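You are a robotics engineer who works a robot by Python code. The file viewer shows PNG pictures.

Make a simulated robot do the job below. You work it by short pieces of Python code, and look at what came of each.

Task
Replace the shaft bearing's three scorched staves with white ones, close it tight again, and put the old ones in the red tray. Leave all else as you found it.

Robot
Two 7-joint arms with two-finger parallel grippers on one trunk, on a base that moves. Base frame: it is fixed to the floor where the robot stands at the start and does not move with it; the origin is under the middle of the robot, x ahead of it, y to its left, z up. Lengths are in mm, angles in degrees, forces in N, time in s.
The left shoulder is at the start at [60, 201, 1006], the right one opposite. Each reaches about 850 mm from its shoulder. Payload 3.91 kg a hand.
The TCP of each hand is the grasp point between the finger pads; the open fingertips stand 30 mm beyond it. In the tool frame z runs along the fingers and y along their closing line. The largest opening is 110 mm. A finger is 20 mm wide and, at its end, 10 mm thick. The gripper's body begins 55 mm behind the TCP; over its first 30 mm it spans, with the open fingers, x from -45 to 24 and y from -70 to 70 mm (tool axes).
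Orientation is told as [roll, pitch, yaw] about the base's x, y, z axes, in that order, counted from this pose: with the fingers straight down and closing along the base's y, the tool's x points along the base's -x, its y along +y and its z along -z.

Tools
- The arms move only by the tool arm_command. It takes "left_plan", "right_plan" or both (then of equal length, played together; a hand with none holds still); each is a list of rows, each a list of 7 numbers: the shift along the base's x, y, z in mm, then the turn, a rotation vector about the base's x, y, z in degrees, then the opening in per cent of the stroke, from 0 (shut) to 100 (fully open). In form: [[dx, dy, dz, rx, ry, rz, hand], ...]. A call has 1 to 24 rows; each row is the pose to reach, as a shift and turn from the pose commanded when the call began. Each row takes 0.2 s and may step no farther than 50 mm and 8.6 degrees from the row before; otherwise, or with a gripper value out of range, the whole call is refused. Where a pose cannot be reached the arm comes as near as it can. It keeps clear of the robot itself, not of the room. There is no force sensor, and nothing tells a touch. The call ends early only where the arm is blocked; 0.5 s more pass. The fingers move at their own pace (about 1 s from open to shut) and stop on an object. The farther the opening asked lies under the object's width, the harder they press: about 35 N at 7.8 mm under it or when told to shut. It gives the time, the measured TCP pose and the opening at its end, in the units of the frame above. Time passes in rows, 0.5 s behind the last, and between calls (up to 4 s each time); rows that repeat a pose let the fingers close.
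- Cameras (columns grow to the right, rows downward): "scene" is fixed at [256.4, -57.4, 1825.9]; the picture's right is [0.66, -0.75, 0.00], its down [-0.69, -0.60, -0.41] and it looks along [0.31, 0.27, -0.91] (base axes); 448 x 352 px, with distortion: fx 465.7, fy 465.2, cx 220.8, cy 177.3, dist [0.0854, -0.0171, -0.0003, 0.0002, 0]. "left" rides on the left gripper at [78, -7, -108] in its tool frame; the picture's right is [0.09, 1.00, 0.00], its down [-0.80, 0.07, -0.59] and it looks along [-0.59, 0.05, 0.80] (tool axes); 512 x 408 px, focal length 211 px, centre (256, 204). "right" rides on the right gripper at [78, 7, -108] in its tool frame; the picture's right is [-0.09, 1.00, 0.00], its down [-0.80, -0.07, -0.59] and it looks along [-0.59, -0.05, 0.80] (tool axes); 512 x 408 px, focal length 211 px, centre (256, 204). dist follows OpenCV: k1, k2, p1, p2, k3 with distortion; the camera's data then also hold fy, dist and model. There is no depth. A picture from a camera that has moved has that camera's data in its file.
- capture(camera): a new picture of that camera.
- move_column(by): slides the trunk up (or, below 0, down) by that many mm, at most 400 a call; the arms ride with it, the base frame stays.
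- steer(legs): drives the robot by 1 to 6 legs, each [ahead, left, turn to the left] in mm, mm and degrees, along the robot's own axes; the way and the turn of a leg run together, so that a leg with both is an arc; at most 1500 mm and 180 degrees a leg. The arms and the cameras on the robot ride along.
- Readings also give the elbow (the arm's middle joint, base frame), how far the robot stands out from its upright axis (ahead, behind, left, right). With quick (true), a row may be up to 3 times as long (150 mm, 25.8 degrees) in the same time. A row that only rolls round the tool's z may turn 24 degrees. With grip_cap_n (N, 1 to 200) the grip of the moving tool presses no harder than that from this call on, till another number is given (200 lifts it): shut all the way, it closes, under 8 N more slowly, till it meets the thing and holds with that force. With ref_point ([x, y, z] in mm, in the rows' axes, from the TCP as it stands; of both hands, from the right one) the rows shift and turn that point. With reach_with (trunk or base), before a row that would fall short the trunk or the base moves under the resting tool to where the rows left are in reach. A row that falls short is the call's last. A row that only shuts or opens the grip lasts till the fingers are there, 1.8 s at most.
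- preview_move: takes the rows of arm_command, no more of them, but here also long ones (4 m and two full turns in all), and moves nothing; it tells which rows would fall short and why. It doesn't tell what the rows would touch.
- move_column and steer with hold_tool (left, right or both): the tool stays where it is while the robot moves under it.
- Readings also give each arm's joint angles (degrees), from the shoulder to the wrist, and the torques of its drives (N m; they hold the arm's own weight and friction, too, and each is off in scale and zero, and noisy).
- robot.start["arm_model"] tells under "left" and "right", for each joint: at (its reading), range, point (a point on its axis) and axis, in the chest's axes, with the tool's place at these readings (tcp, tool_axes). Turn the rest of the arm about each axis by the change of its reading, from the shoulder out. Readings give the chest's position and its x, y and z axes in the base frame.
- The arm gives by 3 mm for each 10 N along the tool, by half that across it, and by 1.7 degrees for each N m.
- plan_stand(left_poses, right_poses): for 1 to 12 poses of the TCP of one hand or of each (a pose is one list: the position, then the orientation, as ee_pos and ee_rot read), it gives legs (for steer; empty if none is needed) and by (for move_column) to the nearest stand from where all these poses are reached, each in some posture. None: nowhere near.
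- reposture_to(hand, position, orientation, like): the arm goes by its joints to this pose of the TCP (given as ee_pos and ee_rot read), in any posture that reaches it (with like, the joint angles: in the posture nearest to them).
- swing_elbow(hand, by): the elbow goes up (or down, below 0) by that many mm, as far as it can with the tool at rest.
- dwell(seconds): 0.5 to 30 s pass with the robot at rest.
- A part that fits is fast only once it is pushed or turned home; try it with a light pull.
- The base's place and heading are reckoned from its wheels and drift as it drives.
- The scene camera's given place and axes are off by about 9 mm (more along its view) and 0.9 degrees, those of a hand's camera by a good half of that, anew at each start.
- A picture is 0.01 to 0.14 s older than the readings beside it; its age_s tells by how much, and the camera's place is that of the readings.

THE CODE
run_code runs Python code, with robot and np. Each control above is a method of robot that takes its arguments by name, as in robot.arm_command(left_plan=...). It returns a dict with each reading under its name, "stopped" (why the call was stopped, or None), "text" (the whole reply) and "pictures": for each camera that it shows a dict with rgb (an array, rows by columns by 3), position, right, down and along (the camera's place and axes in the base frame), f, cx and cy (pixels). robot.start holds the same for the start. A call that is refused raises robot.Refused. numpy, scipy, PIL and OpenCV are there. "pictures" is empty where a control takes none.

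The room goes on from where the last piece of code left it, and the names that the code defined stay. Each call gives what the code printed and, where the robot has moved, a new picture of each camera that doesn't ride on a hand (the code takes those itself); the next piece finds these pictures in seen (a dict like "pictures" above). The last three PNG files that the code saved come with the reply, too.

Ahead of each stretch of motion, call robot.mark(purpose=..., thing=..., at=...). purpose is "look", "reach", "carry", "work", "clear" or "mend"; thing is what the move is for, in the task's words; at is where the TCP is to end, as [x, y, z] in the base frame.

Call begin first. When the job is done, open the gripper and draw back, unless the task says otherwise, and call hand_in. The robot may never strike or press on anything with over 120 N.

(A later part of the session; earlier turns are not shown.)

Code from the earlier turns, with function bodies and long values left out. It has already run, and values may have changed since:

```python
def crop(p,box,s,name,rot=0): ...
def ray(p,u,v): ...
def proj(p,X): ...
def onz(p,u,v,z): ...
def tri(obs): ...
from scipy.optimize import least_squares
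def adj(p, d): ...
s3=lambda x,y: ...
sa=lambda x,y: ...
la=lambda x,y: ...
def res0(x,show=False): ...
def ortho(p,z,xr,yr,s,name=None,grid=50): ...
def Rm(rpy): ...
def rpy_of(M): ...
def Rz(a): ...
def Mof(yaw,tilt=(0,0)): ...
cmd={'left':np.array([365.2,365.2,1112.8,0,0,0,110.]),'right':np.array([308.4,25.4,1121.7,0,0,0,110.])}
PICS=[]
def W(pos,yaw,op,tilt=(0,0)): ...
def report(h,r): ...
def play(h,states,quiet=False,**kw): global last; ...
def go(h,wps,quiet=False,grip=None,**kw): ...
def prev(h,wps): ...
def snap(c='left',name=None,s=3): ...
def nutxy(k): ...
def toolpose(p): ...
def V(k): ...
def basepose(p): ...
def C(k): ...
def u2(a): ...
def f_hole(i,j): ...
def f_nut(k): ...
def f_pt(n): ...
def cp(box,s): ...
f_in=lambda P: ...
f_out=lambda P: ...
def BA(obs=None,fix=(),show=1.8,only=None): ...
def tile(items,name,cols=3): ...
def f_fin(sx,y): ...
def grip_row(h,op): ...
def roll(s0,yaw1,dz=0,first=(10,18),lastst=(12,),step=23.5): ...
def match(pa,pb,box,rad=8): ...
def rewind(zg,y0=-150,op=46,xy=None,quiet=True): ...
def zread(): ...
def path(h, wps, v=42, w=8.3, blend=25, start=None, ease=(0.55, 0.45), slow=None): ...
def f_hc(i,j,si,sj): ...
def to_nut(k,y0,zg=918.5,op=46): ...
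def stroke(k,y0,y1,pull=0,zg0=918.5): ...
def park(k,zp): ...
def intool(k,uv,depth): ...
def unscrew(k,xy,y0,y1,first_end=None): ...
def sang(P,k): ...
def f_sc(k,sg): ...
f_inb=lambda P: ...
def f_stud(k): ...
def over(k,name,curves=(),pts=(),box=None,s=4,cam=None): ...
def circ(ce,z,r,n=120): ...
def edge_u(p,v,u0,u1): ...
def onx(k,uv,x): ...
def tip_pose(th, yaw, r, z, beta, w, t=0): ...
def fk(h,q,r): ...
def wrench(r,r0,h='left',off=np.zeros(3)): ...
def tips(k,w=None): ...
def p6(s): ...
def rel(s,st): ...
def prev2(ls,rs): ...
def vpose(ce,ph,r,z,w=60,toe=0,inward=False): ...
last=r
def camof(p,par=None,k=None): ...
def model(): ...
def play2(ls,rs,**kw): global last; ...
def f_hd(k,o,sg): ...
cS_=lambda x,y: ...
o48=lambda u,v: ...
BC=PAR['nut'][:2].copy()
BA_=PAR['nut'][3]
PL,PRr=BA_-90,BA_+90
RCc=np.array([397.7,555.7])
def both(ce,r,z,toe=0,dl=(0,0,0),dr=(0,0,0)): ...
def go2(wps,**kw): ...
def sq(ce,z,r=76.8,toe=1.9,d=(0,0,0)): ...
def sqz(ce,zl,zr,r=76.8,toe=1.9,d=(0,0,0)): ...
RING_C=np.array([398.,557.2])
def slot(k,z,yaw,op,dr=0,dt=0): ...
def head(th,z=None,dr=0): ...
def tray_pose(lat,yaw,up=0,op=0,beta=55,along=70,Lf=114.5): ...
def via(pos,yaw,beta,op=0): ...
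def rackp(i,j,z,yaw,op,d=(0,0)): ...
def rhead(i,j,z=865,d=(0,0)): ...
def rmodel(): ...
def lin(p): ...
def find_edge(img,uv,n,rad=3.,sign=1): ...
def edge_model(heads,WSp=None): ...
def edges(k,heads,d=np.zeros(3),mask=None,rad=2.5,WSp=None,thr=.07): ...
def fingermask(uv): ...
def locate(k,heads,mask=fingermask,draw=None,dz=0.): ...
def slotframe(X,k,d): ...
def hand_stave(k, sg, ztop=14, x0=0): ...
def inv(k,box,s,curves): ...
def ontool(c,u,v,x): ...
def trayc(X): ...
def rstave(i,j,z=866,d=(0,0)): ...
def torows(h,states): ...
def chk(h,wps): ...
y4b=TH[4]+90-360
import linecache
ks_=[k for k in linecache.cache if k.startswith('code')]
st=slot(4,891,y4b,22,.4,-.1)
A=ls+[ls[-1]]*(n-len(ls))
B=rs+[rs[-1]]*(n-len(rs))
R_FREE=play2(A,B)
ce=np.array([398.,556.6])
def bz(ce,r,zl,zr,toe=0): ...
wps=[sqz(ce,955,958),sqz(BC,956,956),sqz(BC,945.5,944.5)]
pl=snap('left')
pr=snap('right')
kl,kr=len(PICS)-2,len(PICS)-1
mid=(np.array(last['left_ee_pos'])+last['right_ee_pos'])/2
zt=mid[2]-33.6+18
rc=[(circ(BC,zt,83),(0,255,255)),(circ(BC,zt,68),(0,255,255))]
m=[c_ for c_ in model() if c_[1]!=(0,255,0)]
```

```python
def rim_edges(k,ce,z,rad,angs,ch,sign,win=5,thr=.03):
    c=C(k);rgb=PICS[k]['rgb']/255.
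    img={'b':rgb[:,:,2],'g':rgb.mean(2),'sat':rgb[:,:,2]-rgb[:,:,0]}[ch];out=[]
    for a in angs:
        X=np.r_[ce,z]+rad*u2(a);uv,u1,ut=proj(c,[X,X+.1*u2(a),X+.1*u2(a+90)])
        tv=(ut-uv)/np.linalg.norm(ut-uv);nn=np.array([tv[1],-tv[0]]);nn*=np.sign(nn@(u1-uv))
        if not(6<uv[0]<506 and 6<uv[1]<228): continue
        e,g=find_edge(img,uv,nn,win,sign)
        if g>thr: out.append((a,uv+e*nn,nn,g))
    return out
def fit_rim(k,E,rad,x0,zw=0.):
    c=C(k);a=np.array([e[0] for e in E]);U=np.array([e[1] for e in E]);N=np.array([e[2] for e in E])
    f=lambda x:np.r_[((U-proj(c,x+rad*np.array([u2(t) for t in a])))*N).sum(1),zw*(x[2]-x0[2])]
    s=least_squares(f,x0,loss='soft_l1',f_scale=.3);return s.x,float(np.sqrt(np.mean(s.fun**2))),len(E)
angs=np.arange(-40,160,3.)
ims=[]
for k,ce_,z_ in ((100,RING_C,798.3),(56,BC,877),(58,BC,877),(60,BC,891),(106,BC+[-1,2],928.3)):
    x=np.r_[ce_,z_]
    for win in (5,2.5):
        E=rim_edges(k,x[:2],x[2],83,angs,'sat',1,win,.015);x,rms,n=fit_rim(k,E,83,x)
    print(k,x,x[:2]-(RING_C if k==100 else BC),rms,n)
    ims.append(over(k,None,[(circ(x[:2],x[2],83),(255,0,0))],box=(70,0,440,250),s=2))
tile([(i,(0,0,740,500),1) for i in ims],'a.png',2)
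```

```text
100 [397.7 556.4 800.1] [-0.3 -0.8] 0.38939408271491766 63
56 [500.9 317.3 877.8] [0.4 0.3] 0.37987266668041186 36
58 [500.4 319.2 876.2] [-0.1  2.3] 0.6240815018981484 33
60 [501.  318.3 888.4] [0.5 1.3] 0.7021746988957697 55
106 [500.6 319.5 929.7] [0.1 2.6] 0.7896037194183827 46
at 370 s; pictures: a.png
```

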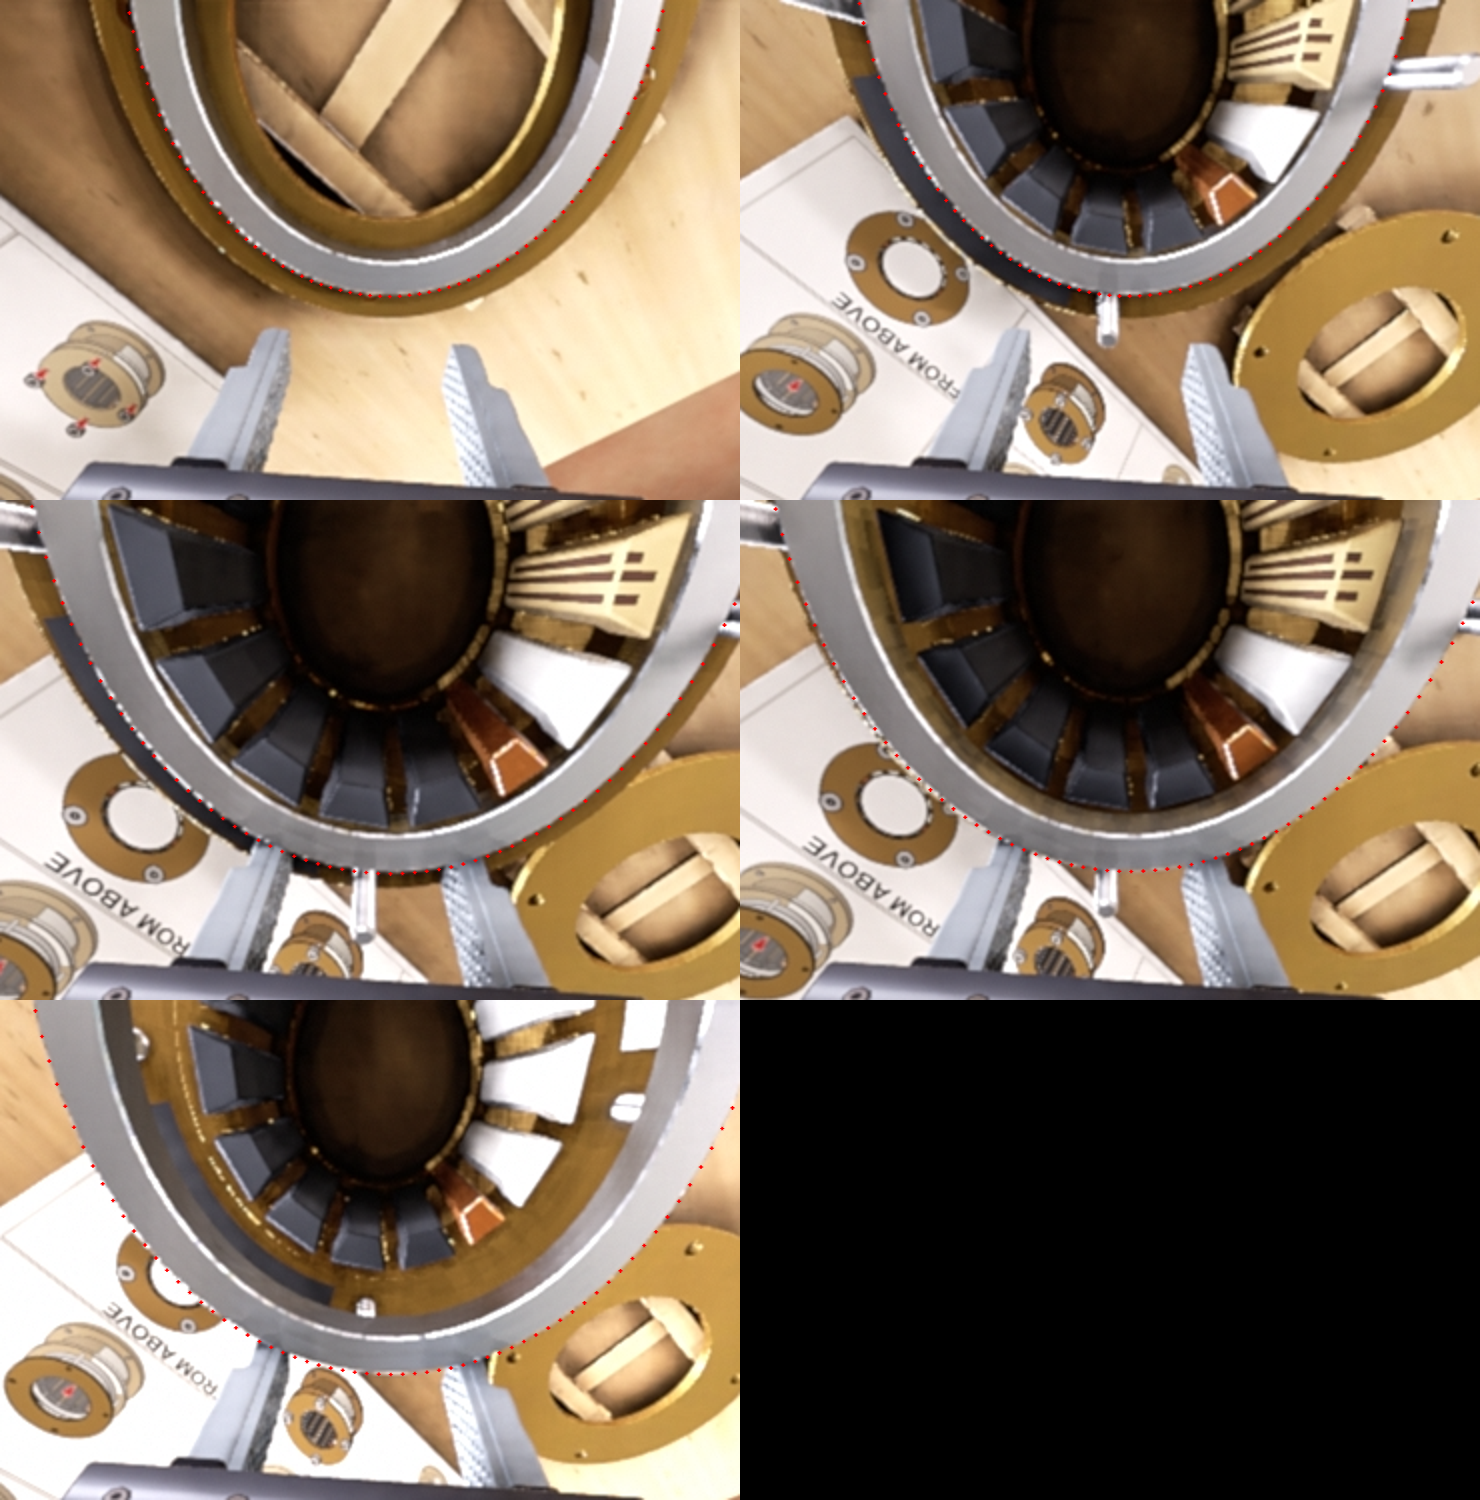

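```python
dd=np.array([.3,-1.8,0]);RA=last
go2([sqz(BC,939,938,d=dd),sqz(BC,917,916,d=dd)],blend=2,slow=[4,8],ease=(.6,.5))
print(wrench(last,RA,'left'),wrench(last,RA,'right'))
pl=snap('left');pr=snap('right');pl['free']=pr['free']=False;kl,kr=len(PICS)-2,len(PICS)-1
mid=(np.array(last['left_ee_pos'])+last['right_ee_pos'])/2;print(mid-np.r_[BC,0])
zt=mid[2]-33.6+18
x=np.r_[BC,zt]
for win in (5,2.5):
    E=rim_edges(kl,x[:2],x[2],83,angs,'sat',1,win,.015);x,rms,n=fit_rim(kl,E,83,x)
print(x,x[:2]-BC,rms,n)
rc=[(circ(BC,zt,83),(0,255,255)),(circ(BC,zt-18,68),(0,255,255))]
over(kl,'a.png',rc+m,box=(70,0,440,250),s=4);over(kr,'b.png',rc+m,box=(150,100,360,250),s=6);
```

```text
t=371.3 left pos [542.6 391.7 917. ] err [3.8 9.8 0. ] rerr [ 2.  -1.   0.3] yaw 60.3 w 60.0 q7 61.2 tq [-12.86, -7.95, 10.9, 2.99, 5.52, 3.22, 0.15] 
t=371.3 right pos [457.4 240.9 912.5] err [-5.9 -8.4 -3.5] rerr [-1.8  0.8  0.1] yaw 60.3 w 59.8 q7 12.3 tq [-5.44, -13.05, 1.62, -22.12, -1.12, -4.97, 0.12] 
[-0.4 -1.6 -2.6] [0.5 0.9 4.8]
pic 108
pic 109
[ -0.5  -0.6 914.8]
[500.8 318.5 900.8] [0.3 1.6] 0.4199401069468849 44
at 371 s; pictures: scene, a.png, b.png
```

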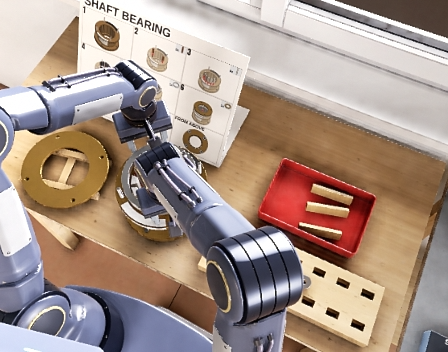

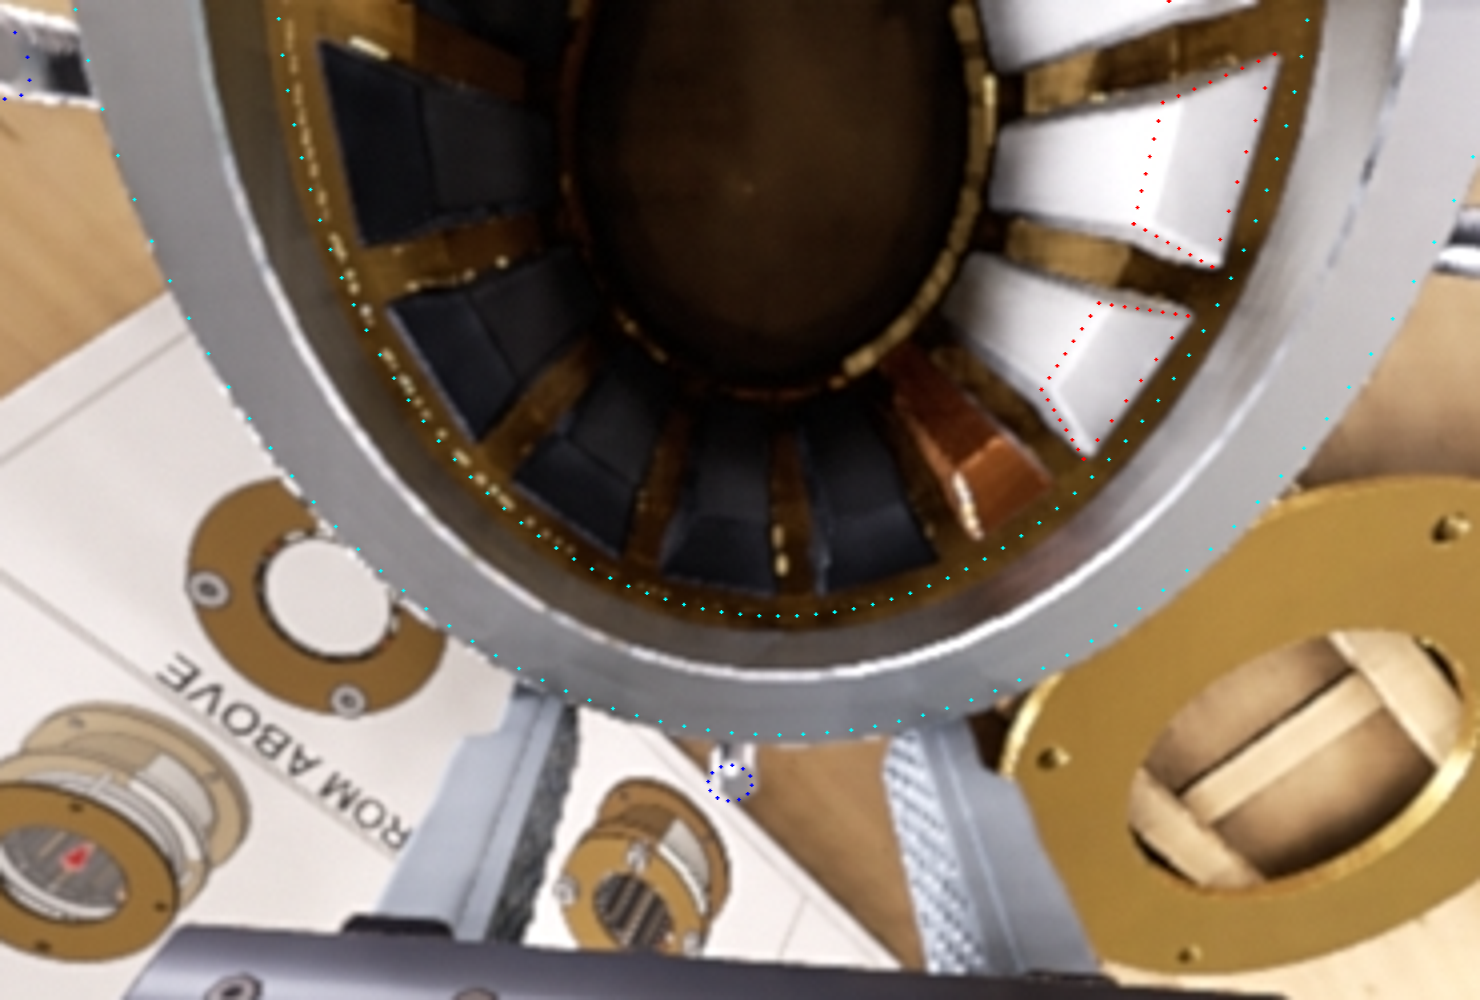

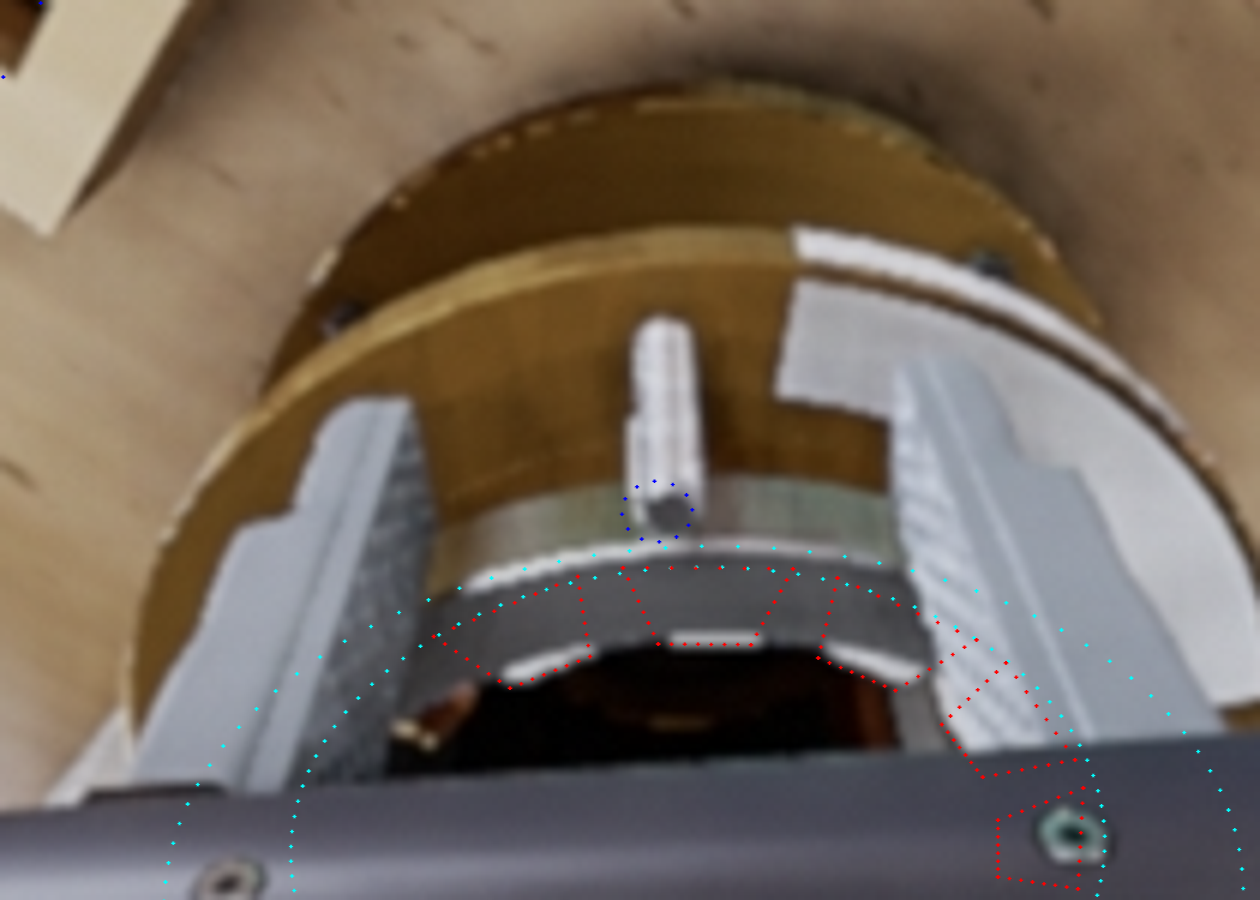

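```python
dd=np.array([.3,-2.1,0]);RB=last
go2([sqz(BC,906,906,d=dd),sqz(BC,891.5,890.5,d=dd)],blend=2,slow=[3.2,4],ease=(.6,.6))
print(wrench(last,RB,'left'),wrench(last,RB,'right'))
pl=snap('left');pr=snap('right');pl['free']=pr['free']=False;kl,kr=len(PICS)-2,len(PICS)-1
mid=(np.array(last['left_ee_pos'])+last['right_ee_pos'])/2;print(mid-np.r_[BC,0])
x=np.r_[BC,877]
for win in (5,2.5):
    E=rim_edges(kl,x[:2],x[2],83,angs,'sat',1,win,.015);x,rms,n=fit_rim(kl,E,83,x)
print(x,x[:2]-BC,rms,n)
tile([(PICS[j],(70,0,440,250),2) for j in (58,kl,59,kr)],'a.png',2)
```

```text
t=373.2 left pos [544.1 391.4 893.4] err [5.3 9.8 1.9] rerr [ 1.7 -1.   0.3] yaw 60.3 w 60.0 q7 61.2 tq [-11.73, -7.83, 10.48, 2.92, 5.02, 3.22, 0.02] 
t=373.2 right pos [458.6 240.7 890.3] err [-4.7 -8.3 -0.2] rerr [-1.7  0.7  0.2] yaw 60.3 w 59.8 q7 12.8 tq [-5.55, -11.23, 1.8, -20.13, -0.99, -4.87, 0.1] 
[ 0.6  2.3 -1. ] [-1.4  0.  -4.9]
pic 110
pic 111
[  0.8  -0.9 891.8]
[502.9 317.1 878.6] [2.4 0.2] 0.5360103691819776 33
at 373 s; pictures: scene, a.png
```

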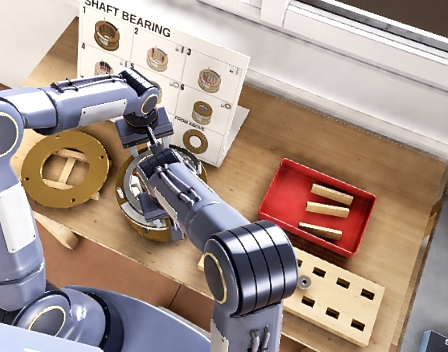

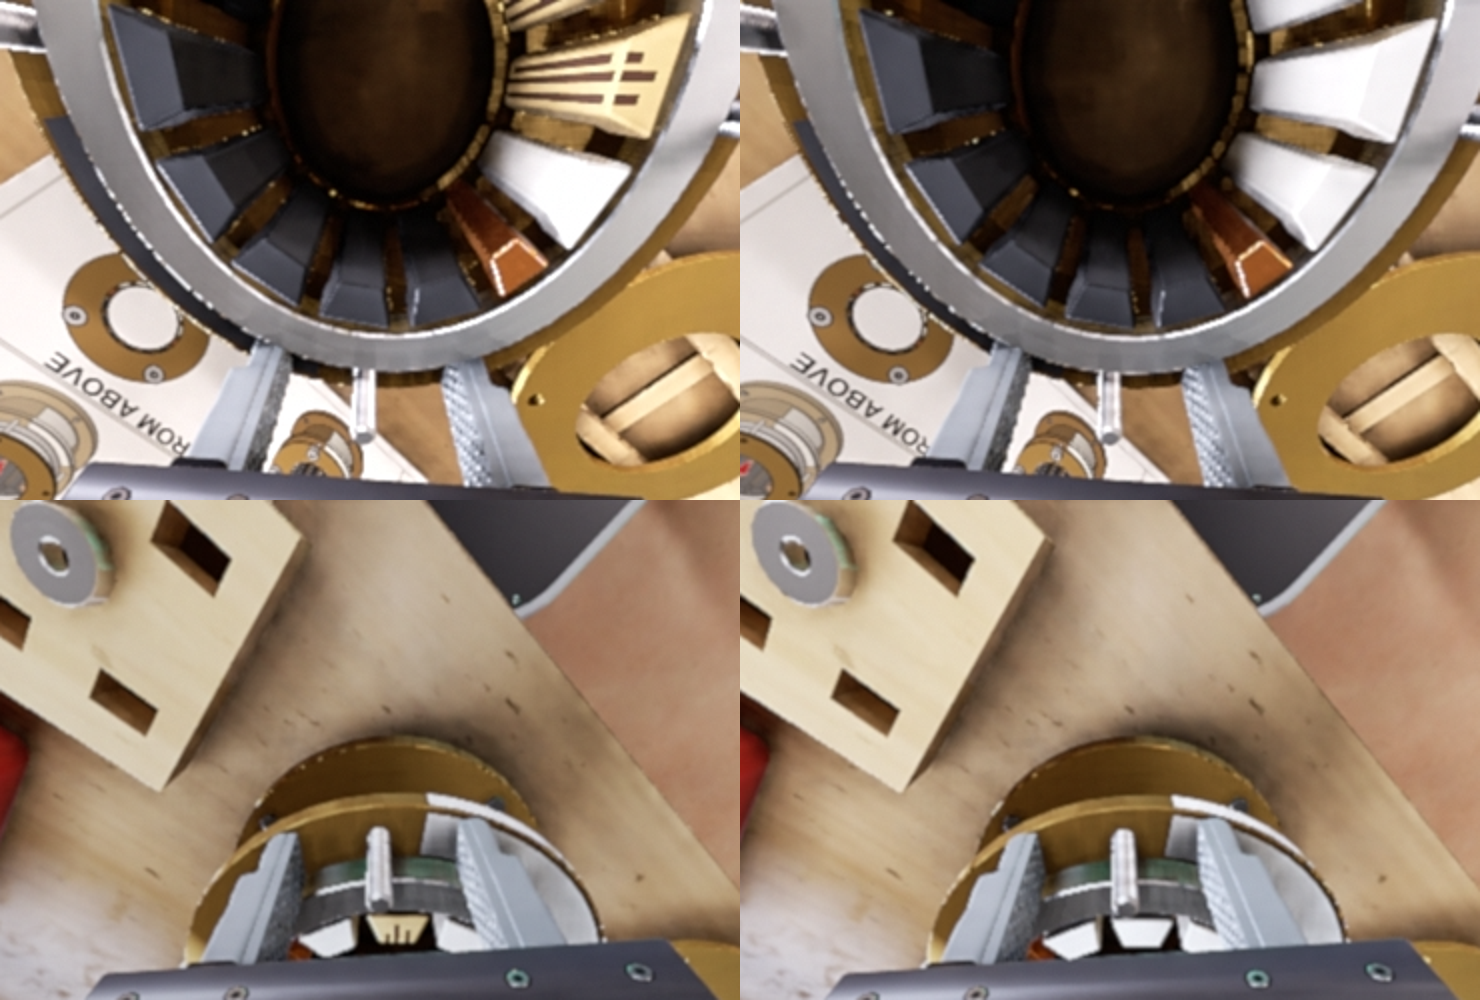

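```python
d2=dd+np.r_[1.4*u2(150)[:2],0]
robot.mark(purpose='work',thing='steel ring, settled on the flange',at=[*map(float,vpose(BC,PL,87.5,893)[:3])])
rowsL,rowsR=zip(*[sqz(BC,891,890,d=d2),sqz(BC,889.5,888,d=d2)])
play2(rowsL,rowsR)
robot.mark(purpose='clear',thing='steel ring of the shaft bearing',at=[*map(float,vpose(BC,PL,95,945)[:3])])
go2([bz(BC,87,893.5,891),bz(BC,94,894.5,893),bz(BC,95,945,945)],blend=[0,3],slow=[3.5,5,20],ease=(.6,.9))
pl=snap('left');pr=snap('right');kl,kr=len(PICS)-2,len(PICS)-1
x=np.r_[BC,877]
for win in (5,2.5):
    E=rim_edges(kl,x[:2],x[2],83,angs,'sat',1,win,.015);x,rms,n=fit_rim(kl,E,83,x)
print(x,x[:2]-BC,rms,n)
tile([(PICS[j],(70,0,440,250),2) for j in (56,kl,57,kr)],'a.png',2)
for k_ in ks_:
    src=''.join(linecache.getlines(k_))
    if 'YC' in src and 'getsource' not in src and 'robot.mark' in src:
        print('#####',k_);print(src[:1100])
```

```text
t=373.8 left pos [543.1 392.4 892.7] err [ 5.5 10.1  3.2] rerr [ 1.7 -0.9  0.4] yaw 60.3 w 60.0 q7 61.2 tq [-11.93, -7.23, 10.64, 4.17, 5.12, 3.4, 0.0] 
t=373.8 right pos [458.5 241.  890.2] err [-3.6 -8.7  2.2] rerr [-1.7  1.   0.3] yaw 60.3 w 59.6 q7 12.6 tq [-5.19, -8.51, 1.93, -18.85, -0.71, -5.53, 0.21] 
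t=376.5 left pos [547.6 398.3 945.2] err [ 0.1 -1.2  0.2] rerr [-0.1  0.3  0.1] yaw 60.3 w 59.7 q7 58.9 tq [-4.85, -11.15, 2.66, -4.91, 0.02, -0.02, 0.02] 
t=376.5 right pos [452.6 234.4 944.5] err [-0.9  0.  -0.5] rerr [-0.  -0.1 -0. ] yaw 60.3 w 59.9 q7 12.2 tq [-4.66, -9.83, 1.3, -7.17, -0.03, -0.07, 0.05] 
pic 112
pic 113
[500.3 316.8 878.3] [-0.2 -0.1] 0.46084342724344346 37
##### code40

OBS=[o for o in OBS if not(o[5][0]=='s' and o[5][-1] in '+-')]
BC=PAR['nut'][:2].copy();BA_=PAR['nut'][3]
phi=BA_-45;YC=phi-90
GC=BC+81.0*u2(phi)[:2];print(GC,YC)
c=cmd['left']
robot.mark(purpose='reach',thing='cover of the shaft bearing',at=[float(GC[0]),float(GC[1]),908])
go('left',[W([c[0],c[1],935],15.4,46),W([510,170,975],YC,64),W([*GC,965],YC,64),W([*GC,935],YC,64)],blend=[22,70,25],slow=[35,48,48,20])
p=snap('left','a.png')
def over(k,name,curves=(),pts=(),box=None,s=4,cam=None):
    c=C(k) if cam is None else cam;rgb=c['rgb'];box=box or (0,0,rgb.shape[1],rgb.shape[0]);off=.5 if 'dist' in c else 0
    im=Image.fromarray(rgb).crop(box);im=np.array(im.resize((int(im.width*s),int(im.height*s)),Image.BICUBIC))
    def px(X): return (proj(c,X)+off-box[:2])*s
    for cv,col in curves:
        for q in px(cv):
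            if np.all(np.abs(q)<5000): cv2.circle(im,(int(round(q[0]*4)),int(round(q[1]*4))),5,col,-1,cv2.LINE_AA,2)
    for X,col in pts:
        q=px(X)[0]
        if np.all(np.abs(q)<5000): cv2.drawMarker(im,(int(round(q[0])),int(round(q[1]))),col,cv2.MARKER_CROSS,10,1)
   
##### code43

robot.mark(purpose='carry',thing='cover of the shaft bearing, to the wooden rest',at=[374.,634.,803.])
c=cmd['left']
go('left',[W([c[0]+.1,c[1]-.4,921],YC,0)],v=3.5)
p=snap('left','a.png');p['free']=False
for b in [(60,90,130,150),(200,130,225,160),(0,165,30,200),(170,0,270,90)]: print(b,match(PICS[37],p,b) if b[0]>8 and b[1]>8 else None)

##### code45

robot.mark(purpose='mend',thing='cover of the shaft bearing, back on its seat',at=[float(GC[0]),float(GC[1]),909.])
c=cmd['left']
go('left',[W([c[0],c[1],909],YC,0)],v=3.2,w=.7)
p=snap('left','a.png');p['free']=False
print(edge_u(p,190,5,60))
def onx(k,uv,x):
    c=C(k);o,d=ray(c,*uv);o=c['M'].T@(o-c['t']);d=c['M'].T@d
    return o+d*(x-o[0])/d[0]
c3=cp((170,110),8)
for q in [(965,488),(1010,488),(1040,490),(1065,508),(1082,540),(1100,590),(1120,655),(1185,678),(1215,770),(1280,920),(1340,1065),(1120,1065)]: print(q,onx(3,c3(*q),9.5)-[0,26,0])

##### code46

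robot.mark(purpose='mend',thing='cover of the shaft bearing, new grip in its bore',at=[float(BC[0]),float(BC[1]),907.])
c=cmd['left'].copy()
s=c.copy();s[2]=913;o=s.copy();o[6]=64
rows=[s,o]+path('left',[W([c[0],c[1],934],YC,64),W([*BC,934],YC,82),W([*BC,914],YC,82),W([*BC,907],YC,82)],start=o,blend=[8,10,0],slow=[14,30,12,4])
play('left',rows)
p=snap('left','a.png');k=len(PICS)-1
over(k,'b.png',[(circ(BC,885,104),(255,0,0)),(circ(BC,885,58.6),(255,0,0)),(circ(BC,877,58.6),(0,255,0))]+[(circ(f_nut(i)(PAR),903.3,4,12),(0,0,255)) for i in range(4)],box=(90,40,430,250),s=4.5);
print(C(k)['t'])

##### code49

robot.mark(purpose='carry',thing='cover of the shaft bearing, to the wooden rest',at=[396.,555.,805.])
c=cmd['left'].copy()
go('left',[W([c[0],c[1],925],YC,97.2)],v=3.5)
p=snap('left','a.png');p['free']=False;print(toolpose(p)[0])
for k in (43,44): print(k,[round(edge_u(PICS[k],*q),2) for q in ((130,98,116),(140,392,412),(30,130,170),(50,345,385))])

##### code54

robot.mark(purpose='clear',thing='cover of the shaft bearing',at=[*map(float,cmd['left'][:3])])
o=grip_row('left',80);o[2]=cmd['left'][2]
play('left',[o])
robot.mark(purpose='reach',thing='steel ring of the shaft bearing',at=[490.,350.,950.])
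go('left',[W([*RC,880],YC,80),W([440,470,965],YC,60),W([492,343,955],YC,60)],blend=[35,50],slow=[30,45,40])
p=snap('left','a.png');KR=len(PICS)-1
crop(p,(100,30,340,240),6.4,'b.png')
at 377 s; pictures: scene, a.png
```

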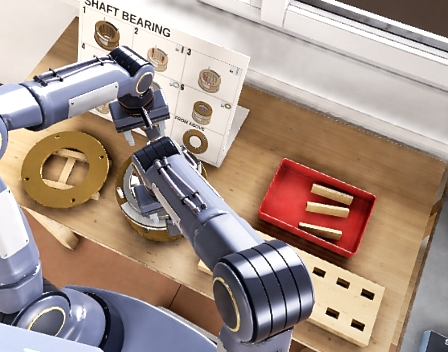

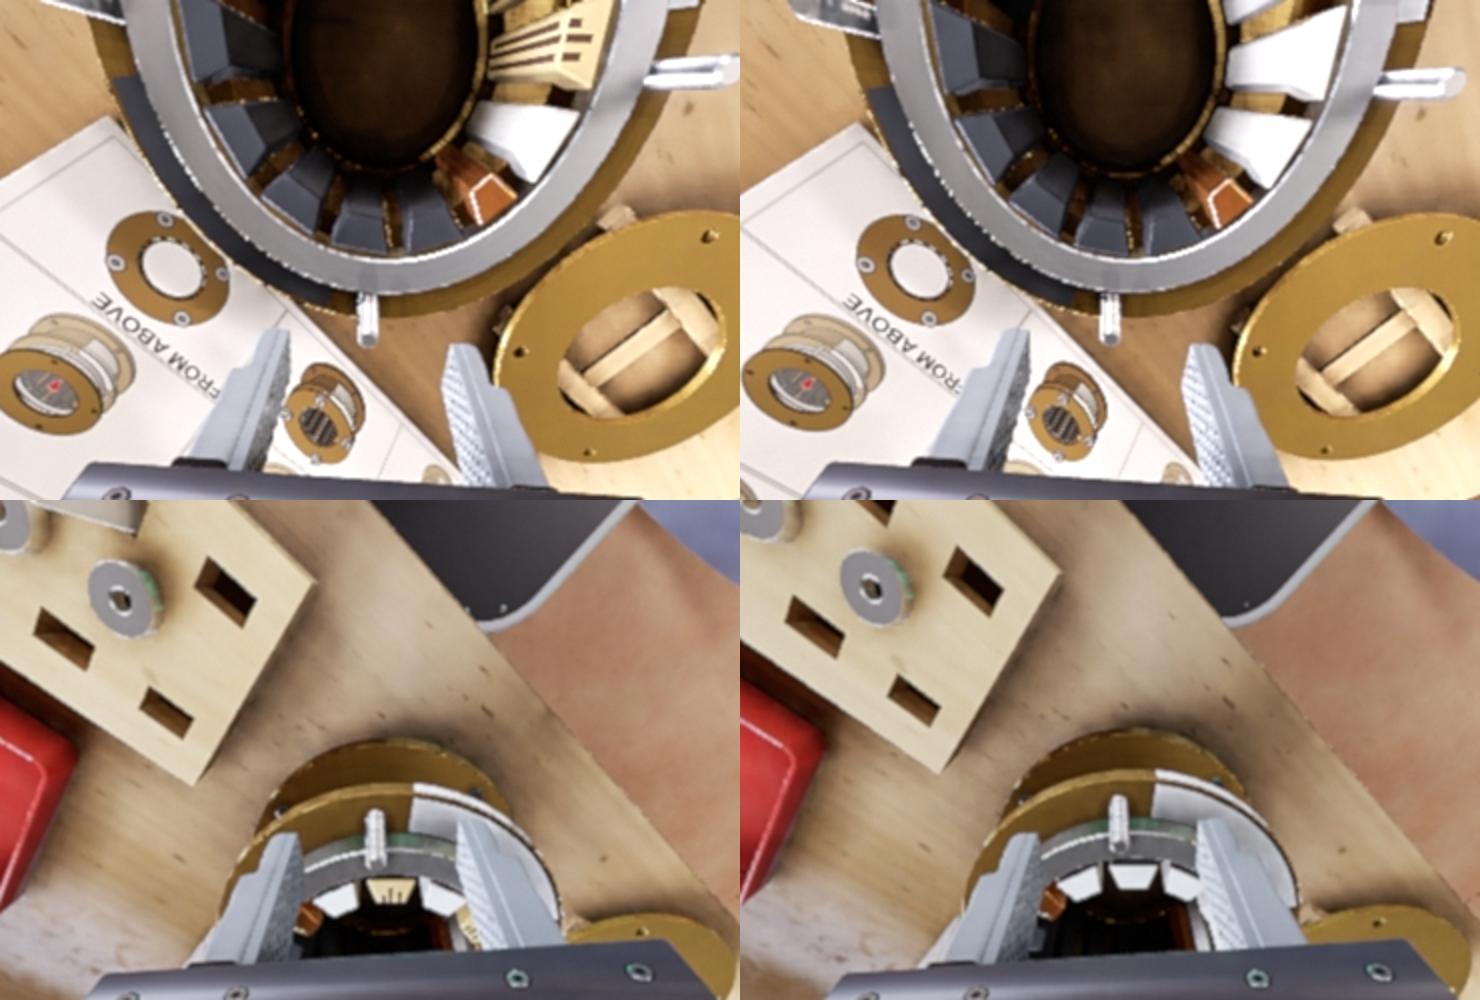

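```python
YC=BA_-135
wl=[W([490,470,962],42,82),W([*RCc,925],YC+3,82),W([*RCc,845],YC,82)]
wr=[W([450,190,1020],52,60),W([448,-276,1120],5,60)]
ls=path('left',wl,blend=[50,40],slow=[36,40,22]);rs=path('right',wr,v=46,blend=[50],slow=[40,46]);print(len(ls),len(rs))
n=max(len(ls),len(rs));A=ls+[ls[-1]]*(n-len(ls));B=rs+[rs[-1]]*(n-len(rs))
pv=prev2(A,B);print(pv);assert pv.startswith('every row')
robot.mark(purpose='reach',thing='cover of the shaft bearing',at=[*map(float,RCc),804.7])
R_FREE=play2(A,B)
p=snap('left');k=len(PICS)-1
def covm(ce,z,a0): return [(circ(ce,z,104.2),(255,0,0)),(circ(ce,z,58.8),(255,0,0))]+[(circ(np.r_[ce,0]+90.9*u2(a0+90*i),z,5,14),(0,0,255)) for i in range(4)]
over(k,'a.png',covm(RCc,780.3,BA_),box=(90,10,430,240),s=4.5);print(C(k)['t'])
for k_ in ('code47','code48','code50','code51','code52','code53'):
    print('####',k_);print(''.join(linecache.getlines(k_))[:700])
```

```text
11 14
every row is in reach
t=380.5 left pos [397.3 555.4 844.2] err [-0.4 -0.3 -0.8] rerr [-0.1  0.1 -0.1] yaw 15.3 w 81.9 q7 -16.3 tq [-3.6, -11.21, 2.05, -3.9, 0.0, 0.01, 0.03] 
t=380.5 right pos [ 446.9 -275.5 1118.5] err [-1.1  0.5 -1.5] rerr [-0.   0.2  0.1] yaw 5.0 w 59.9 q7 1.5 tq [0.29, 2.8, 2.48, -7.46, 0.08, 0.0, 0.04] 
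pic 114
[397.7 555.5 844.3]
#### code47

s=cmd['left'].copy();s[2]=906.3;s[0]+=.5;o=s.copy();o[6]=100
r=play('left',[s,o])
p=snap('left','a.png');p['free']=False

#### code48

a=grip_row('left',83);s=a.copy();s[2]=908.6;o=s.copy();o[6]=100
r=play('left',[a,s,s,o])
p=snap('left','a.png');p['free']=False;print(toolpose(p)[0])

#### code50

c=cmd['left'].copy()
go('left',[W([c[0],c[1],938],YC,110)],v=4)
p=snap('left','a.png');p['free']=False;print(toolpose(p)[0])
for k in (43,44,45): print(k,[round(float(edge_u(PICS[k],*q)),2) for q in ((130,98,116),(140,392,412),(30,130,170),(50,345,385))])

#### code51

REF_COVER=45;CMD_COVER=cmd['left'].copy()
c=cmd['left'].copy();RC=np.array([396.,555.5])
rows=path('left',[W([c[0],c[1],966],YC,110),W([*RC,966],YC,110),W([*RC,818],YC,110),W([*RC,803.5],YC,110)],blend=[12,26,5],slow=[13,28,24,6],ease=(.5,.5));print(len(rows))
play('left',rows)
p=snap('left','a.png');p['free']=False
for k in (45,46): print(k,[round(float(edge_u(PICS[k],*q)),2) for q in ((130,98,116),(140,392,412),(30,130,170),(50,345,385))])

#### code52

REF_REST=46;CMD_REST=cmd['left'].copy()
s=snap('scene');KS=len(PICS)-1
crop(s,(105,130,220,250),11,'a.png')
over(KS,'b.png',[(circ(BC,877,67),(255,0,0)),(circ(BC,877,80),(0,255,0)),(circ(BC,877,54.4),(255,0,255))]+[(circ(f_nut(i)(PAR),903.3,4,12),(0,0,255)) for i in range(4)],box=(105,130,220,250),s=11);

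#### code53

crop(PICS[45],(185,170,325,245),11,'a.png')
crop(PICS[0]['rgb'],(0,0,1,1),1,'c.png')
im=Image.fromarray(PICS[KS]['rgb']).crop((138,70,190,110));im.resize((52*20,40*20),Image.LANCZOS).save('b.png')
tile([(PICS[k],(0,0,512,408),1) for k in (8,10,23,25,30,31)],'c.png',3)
at 381 s; pictures: scene, a.png
```

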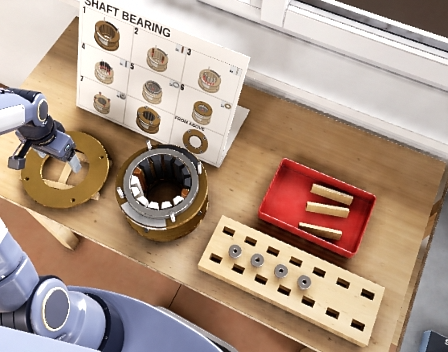

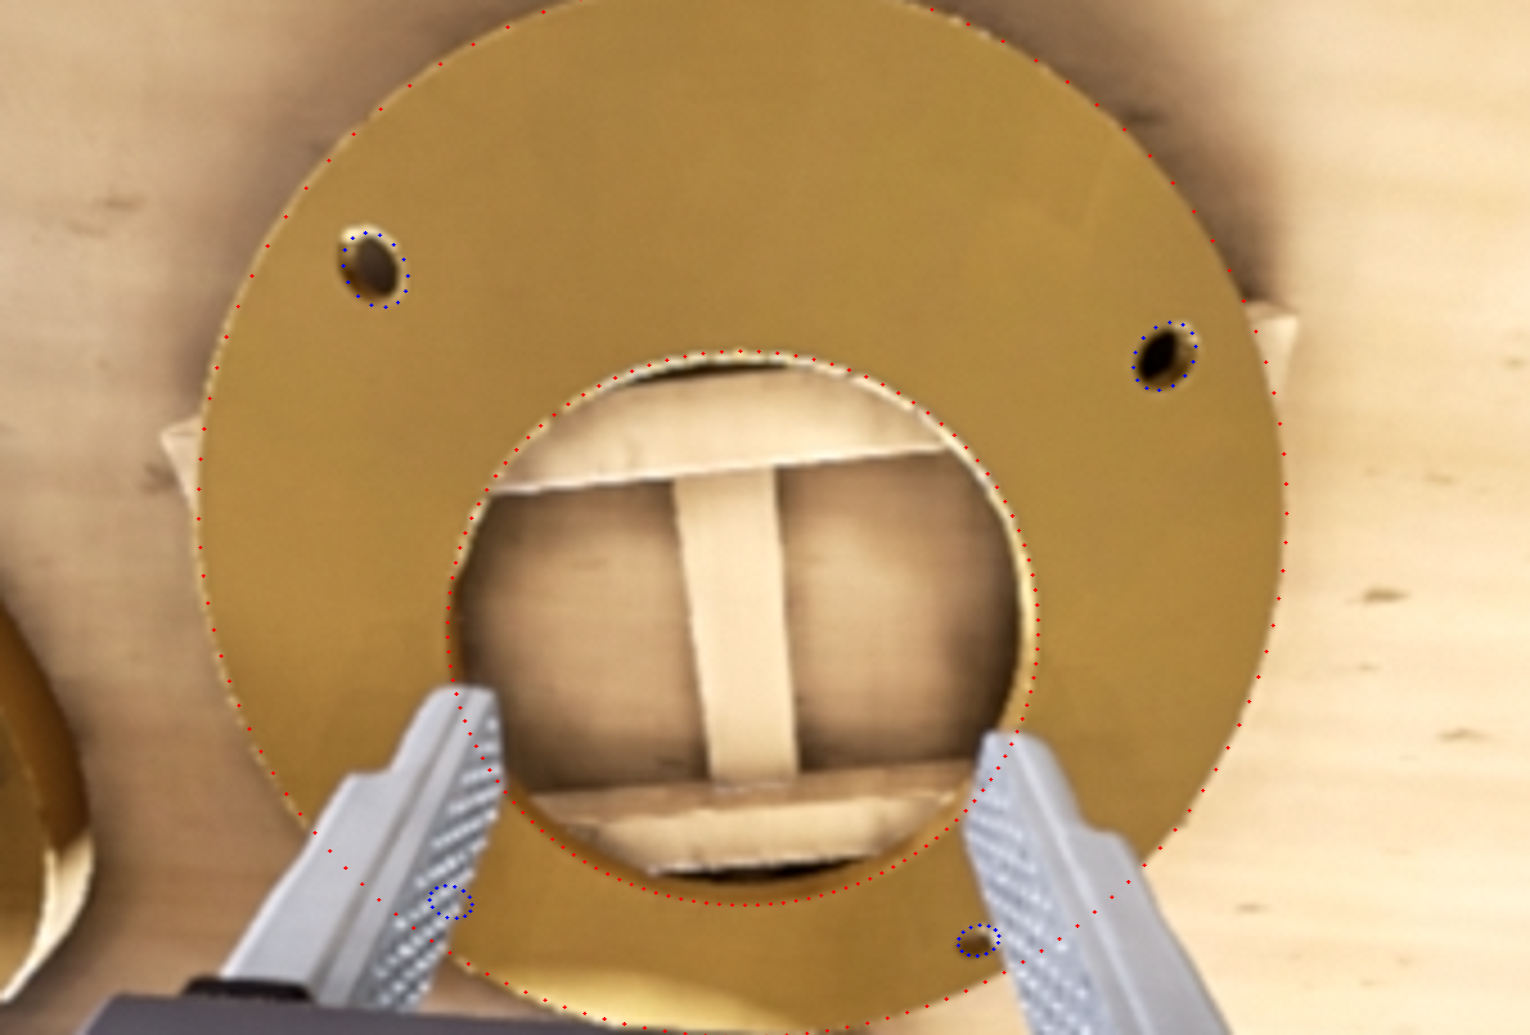

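```python
g=W([RCc[0]-.2,RCc[1]-.2,804.9],YC,82);o=g.copy();o[6]=110
r=play('left',path('left',[W([*g[:2],814],YC,82),g],blend=0,slow=[16,5],ease=(.6,.8))+[o])
p=snap('left');p['free']=False;k=len(PICS)-1
print(wrench(r,R_FREE))
for j in (43,45,46,k): print(j,[round(float(edge_u(PICS[j],*q)),2) for q in ((130,98,116),(140,392,412),(30,130,170),(50,345,385))])
tile([(PICS[j],(90,10,430,240),2.3) for j in (43,45,46,k)],'a.png',2)
```

```text
t=386.7 left pos [397.6 554.4 804.6] err [ 0.1 -1.1 -0.3] rerr [-0.1  0.2 -0. ] yaw 15.3 w 92.4 q7 -15.7 tq [-3.97, -12.23, 2.77, -2.99, 0.32, 0.09, -0.08] 
pic 115
[-0.1 -2.3  1.8]
43 [105.43, 402.85, 150.67, 376.21]
45 [105.87, 402.12, 151.13, 375.85]
46 [102.0, 401.97, 148.98, 376.02]
115 [102.94, 401.78, 151.21, 374.38]
at 387 s; pictures: scene, a.png
```

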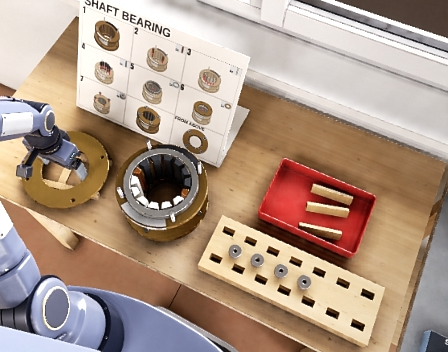

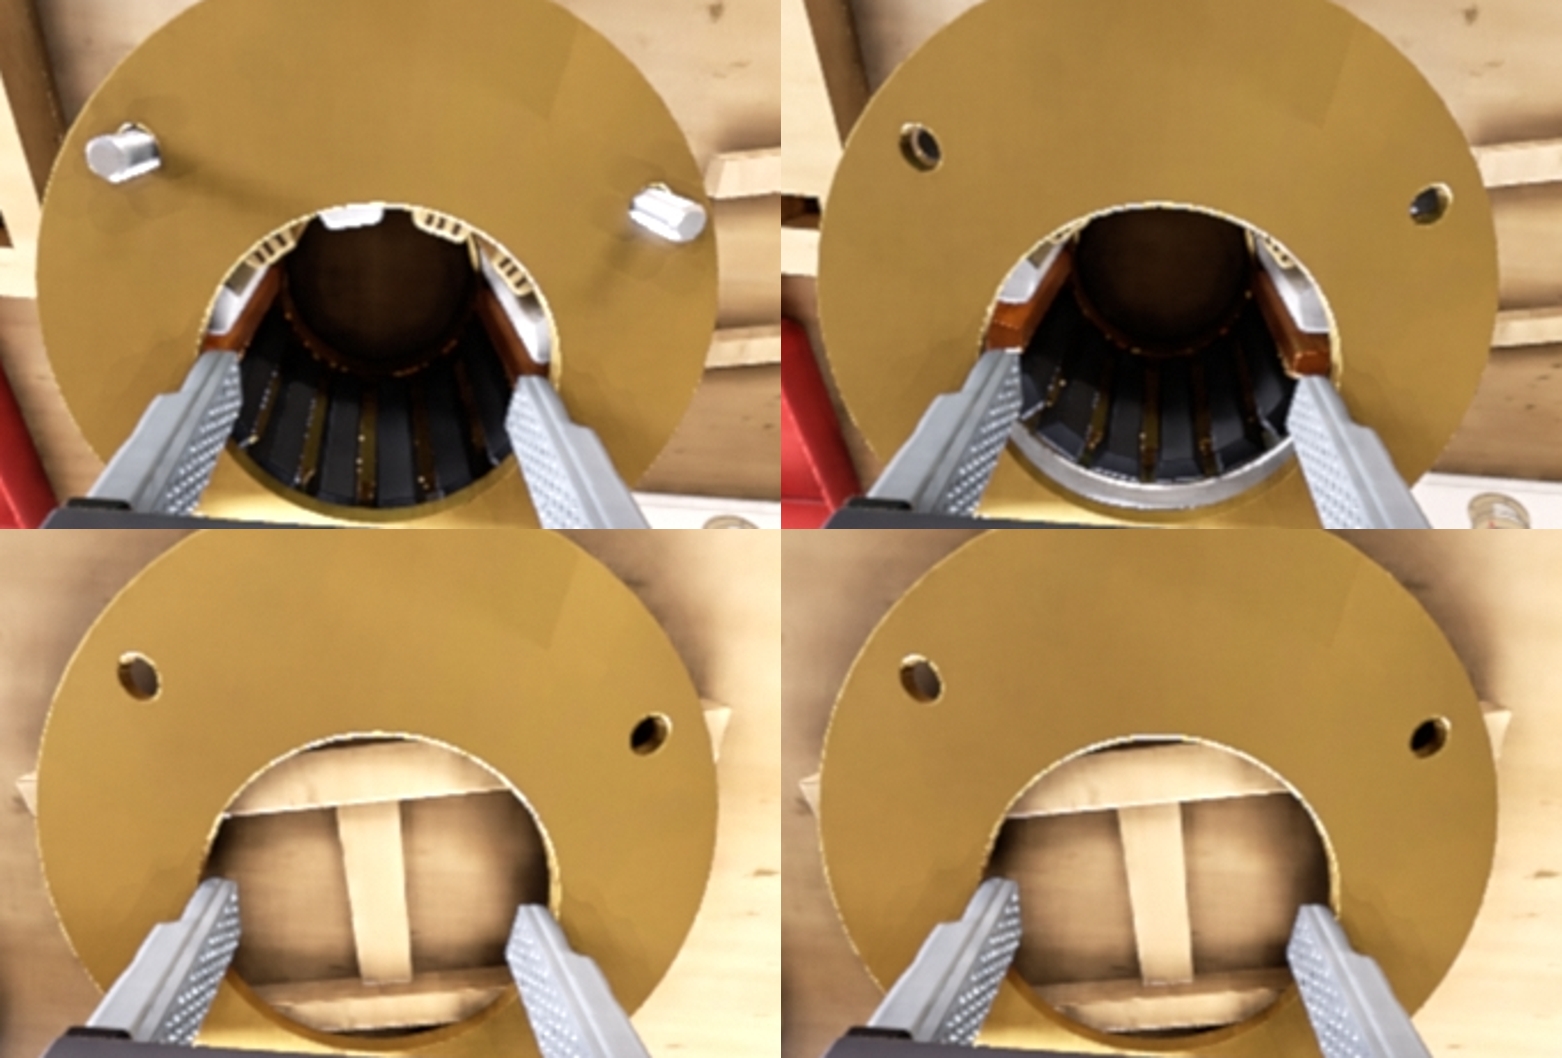

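```python
c=cmd['left'].copy()
wps=[W([c[0],c[1],822],YC,110),W([c[0],c[1],967],YC,110),W([*BC,967],YC,110),W([*BC,945],YC,110)]
chk('left',wps)
robot.mark(purpose='carry',thing='cover, back onto the studs of the shaft bearing',at=[*map(float,BC),909.3])
rows=path('left',wps,blend=[4,26,10],slow=[5.5,22,27,9],ease=(.5,.5));print(len(rows))
r=play('left',rows);RCOV=r
p=snap('left');p['free']=False;k=len(PICS)-1
tile([(PICS[j],(90,10,430,240),2.3) for j in (45,k)],'a.png',2)
tile([(PICS[j],b,10) for j in (45,k) for b in((127,52,177,97),(347,77,397,122))],'b.png',2)
```

```text
every row is in reach
23
t=394.2 left pos [500.7 317.4 939.8] err [ 0.2  0.5 -5.2] rerr [-0.1  0.2 -0. ] yaw 15.3 w 92.4 q7 31.0 tq [-5.66, -14.44, 4.52, -7.99, -0.09, -0.09, 0.03] 
pic 116
at 394 s; pictures: scene, a.png, b.png
```

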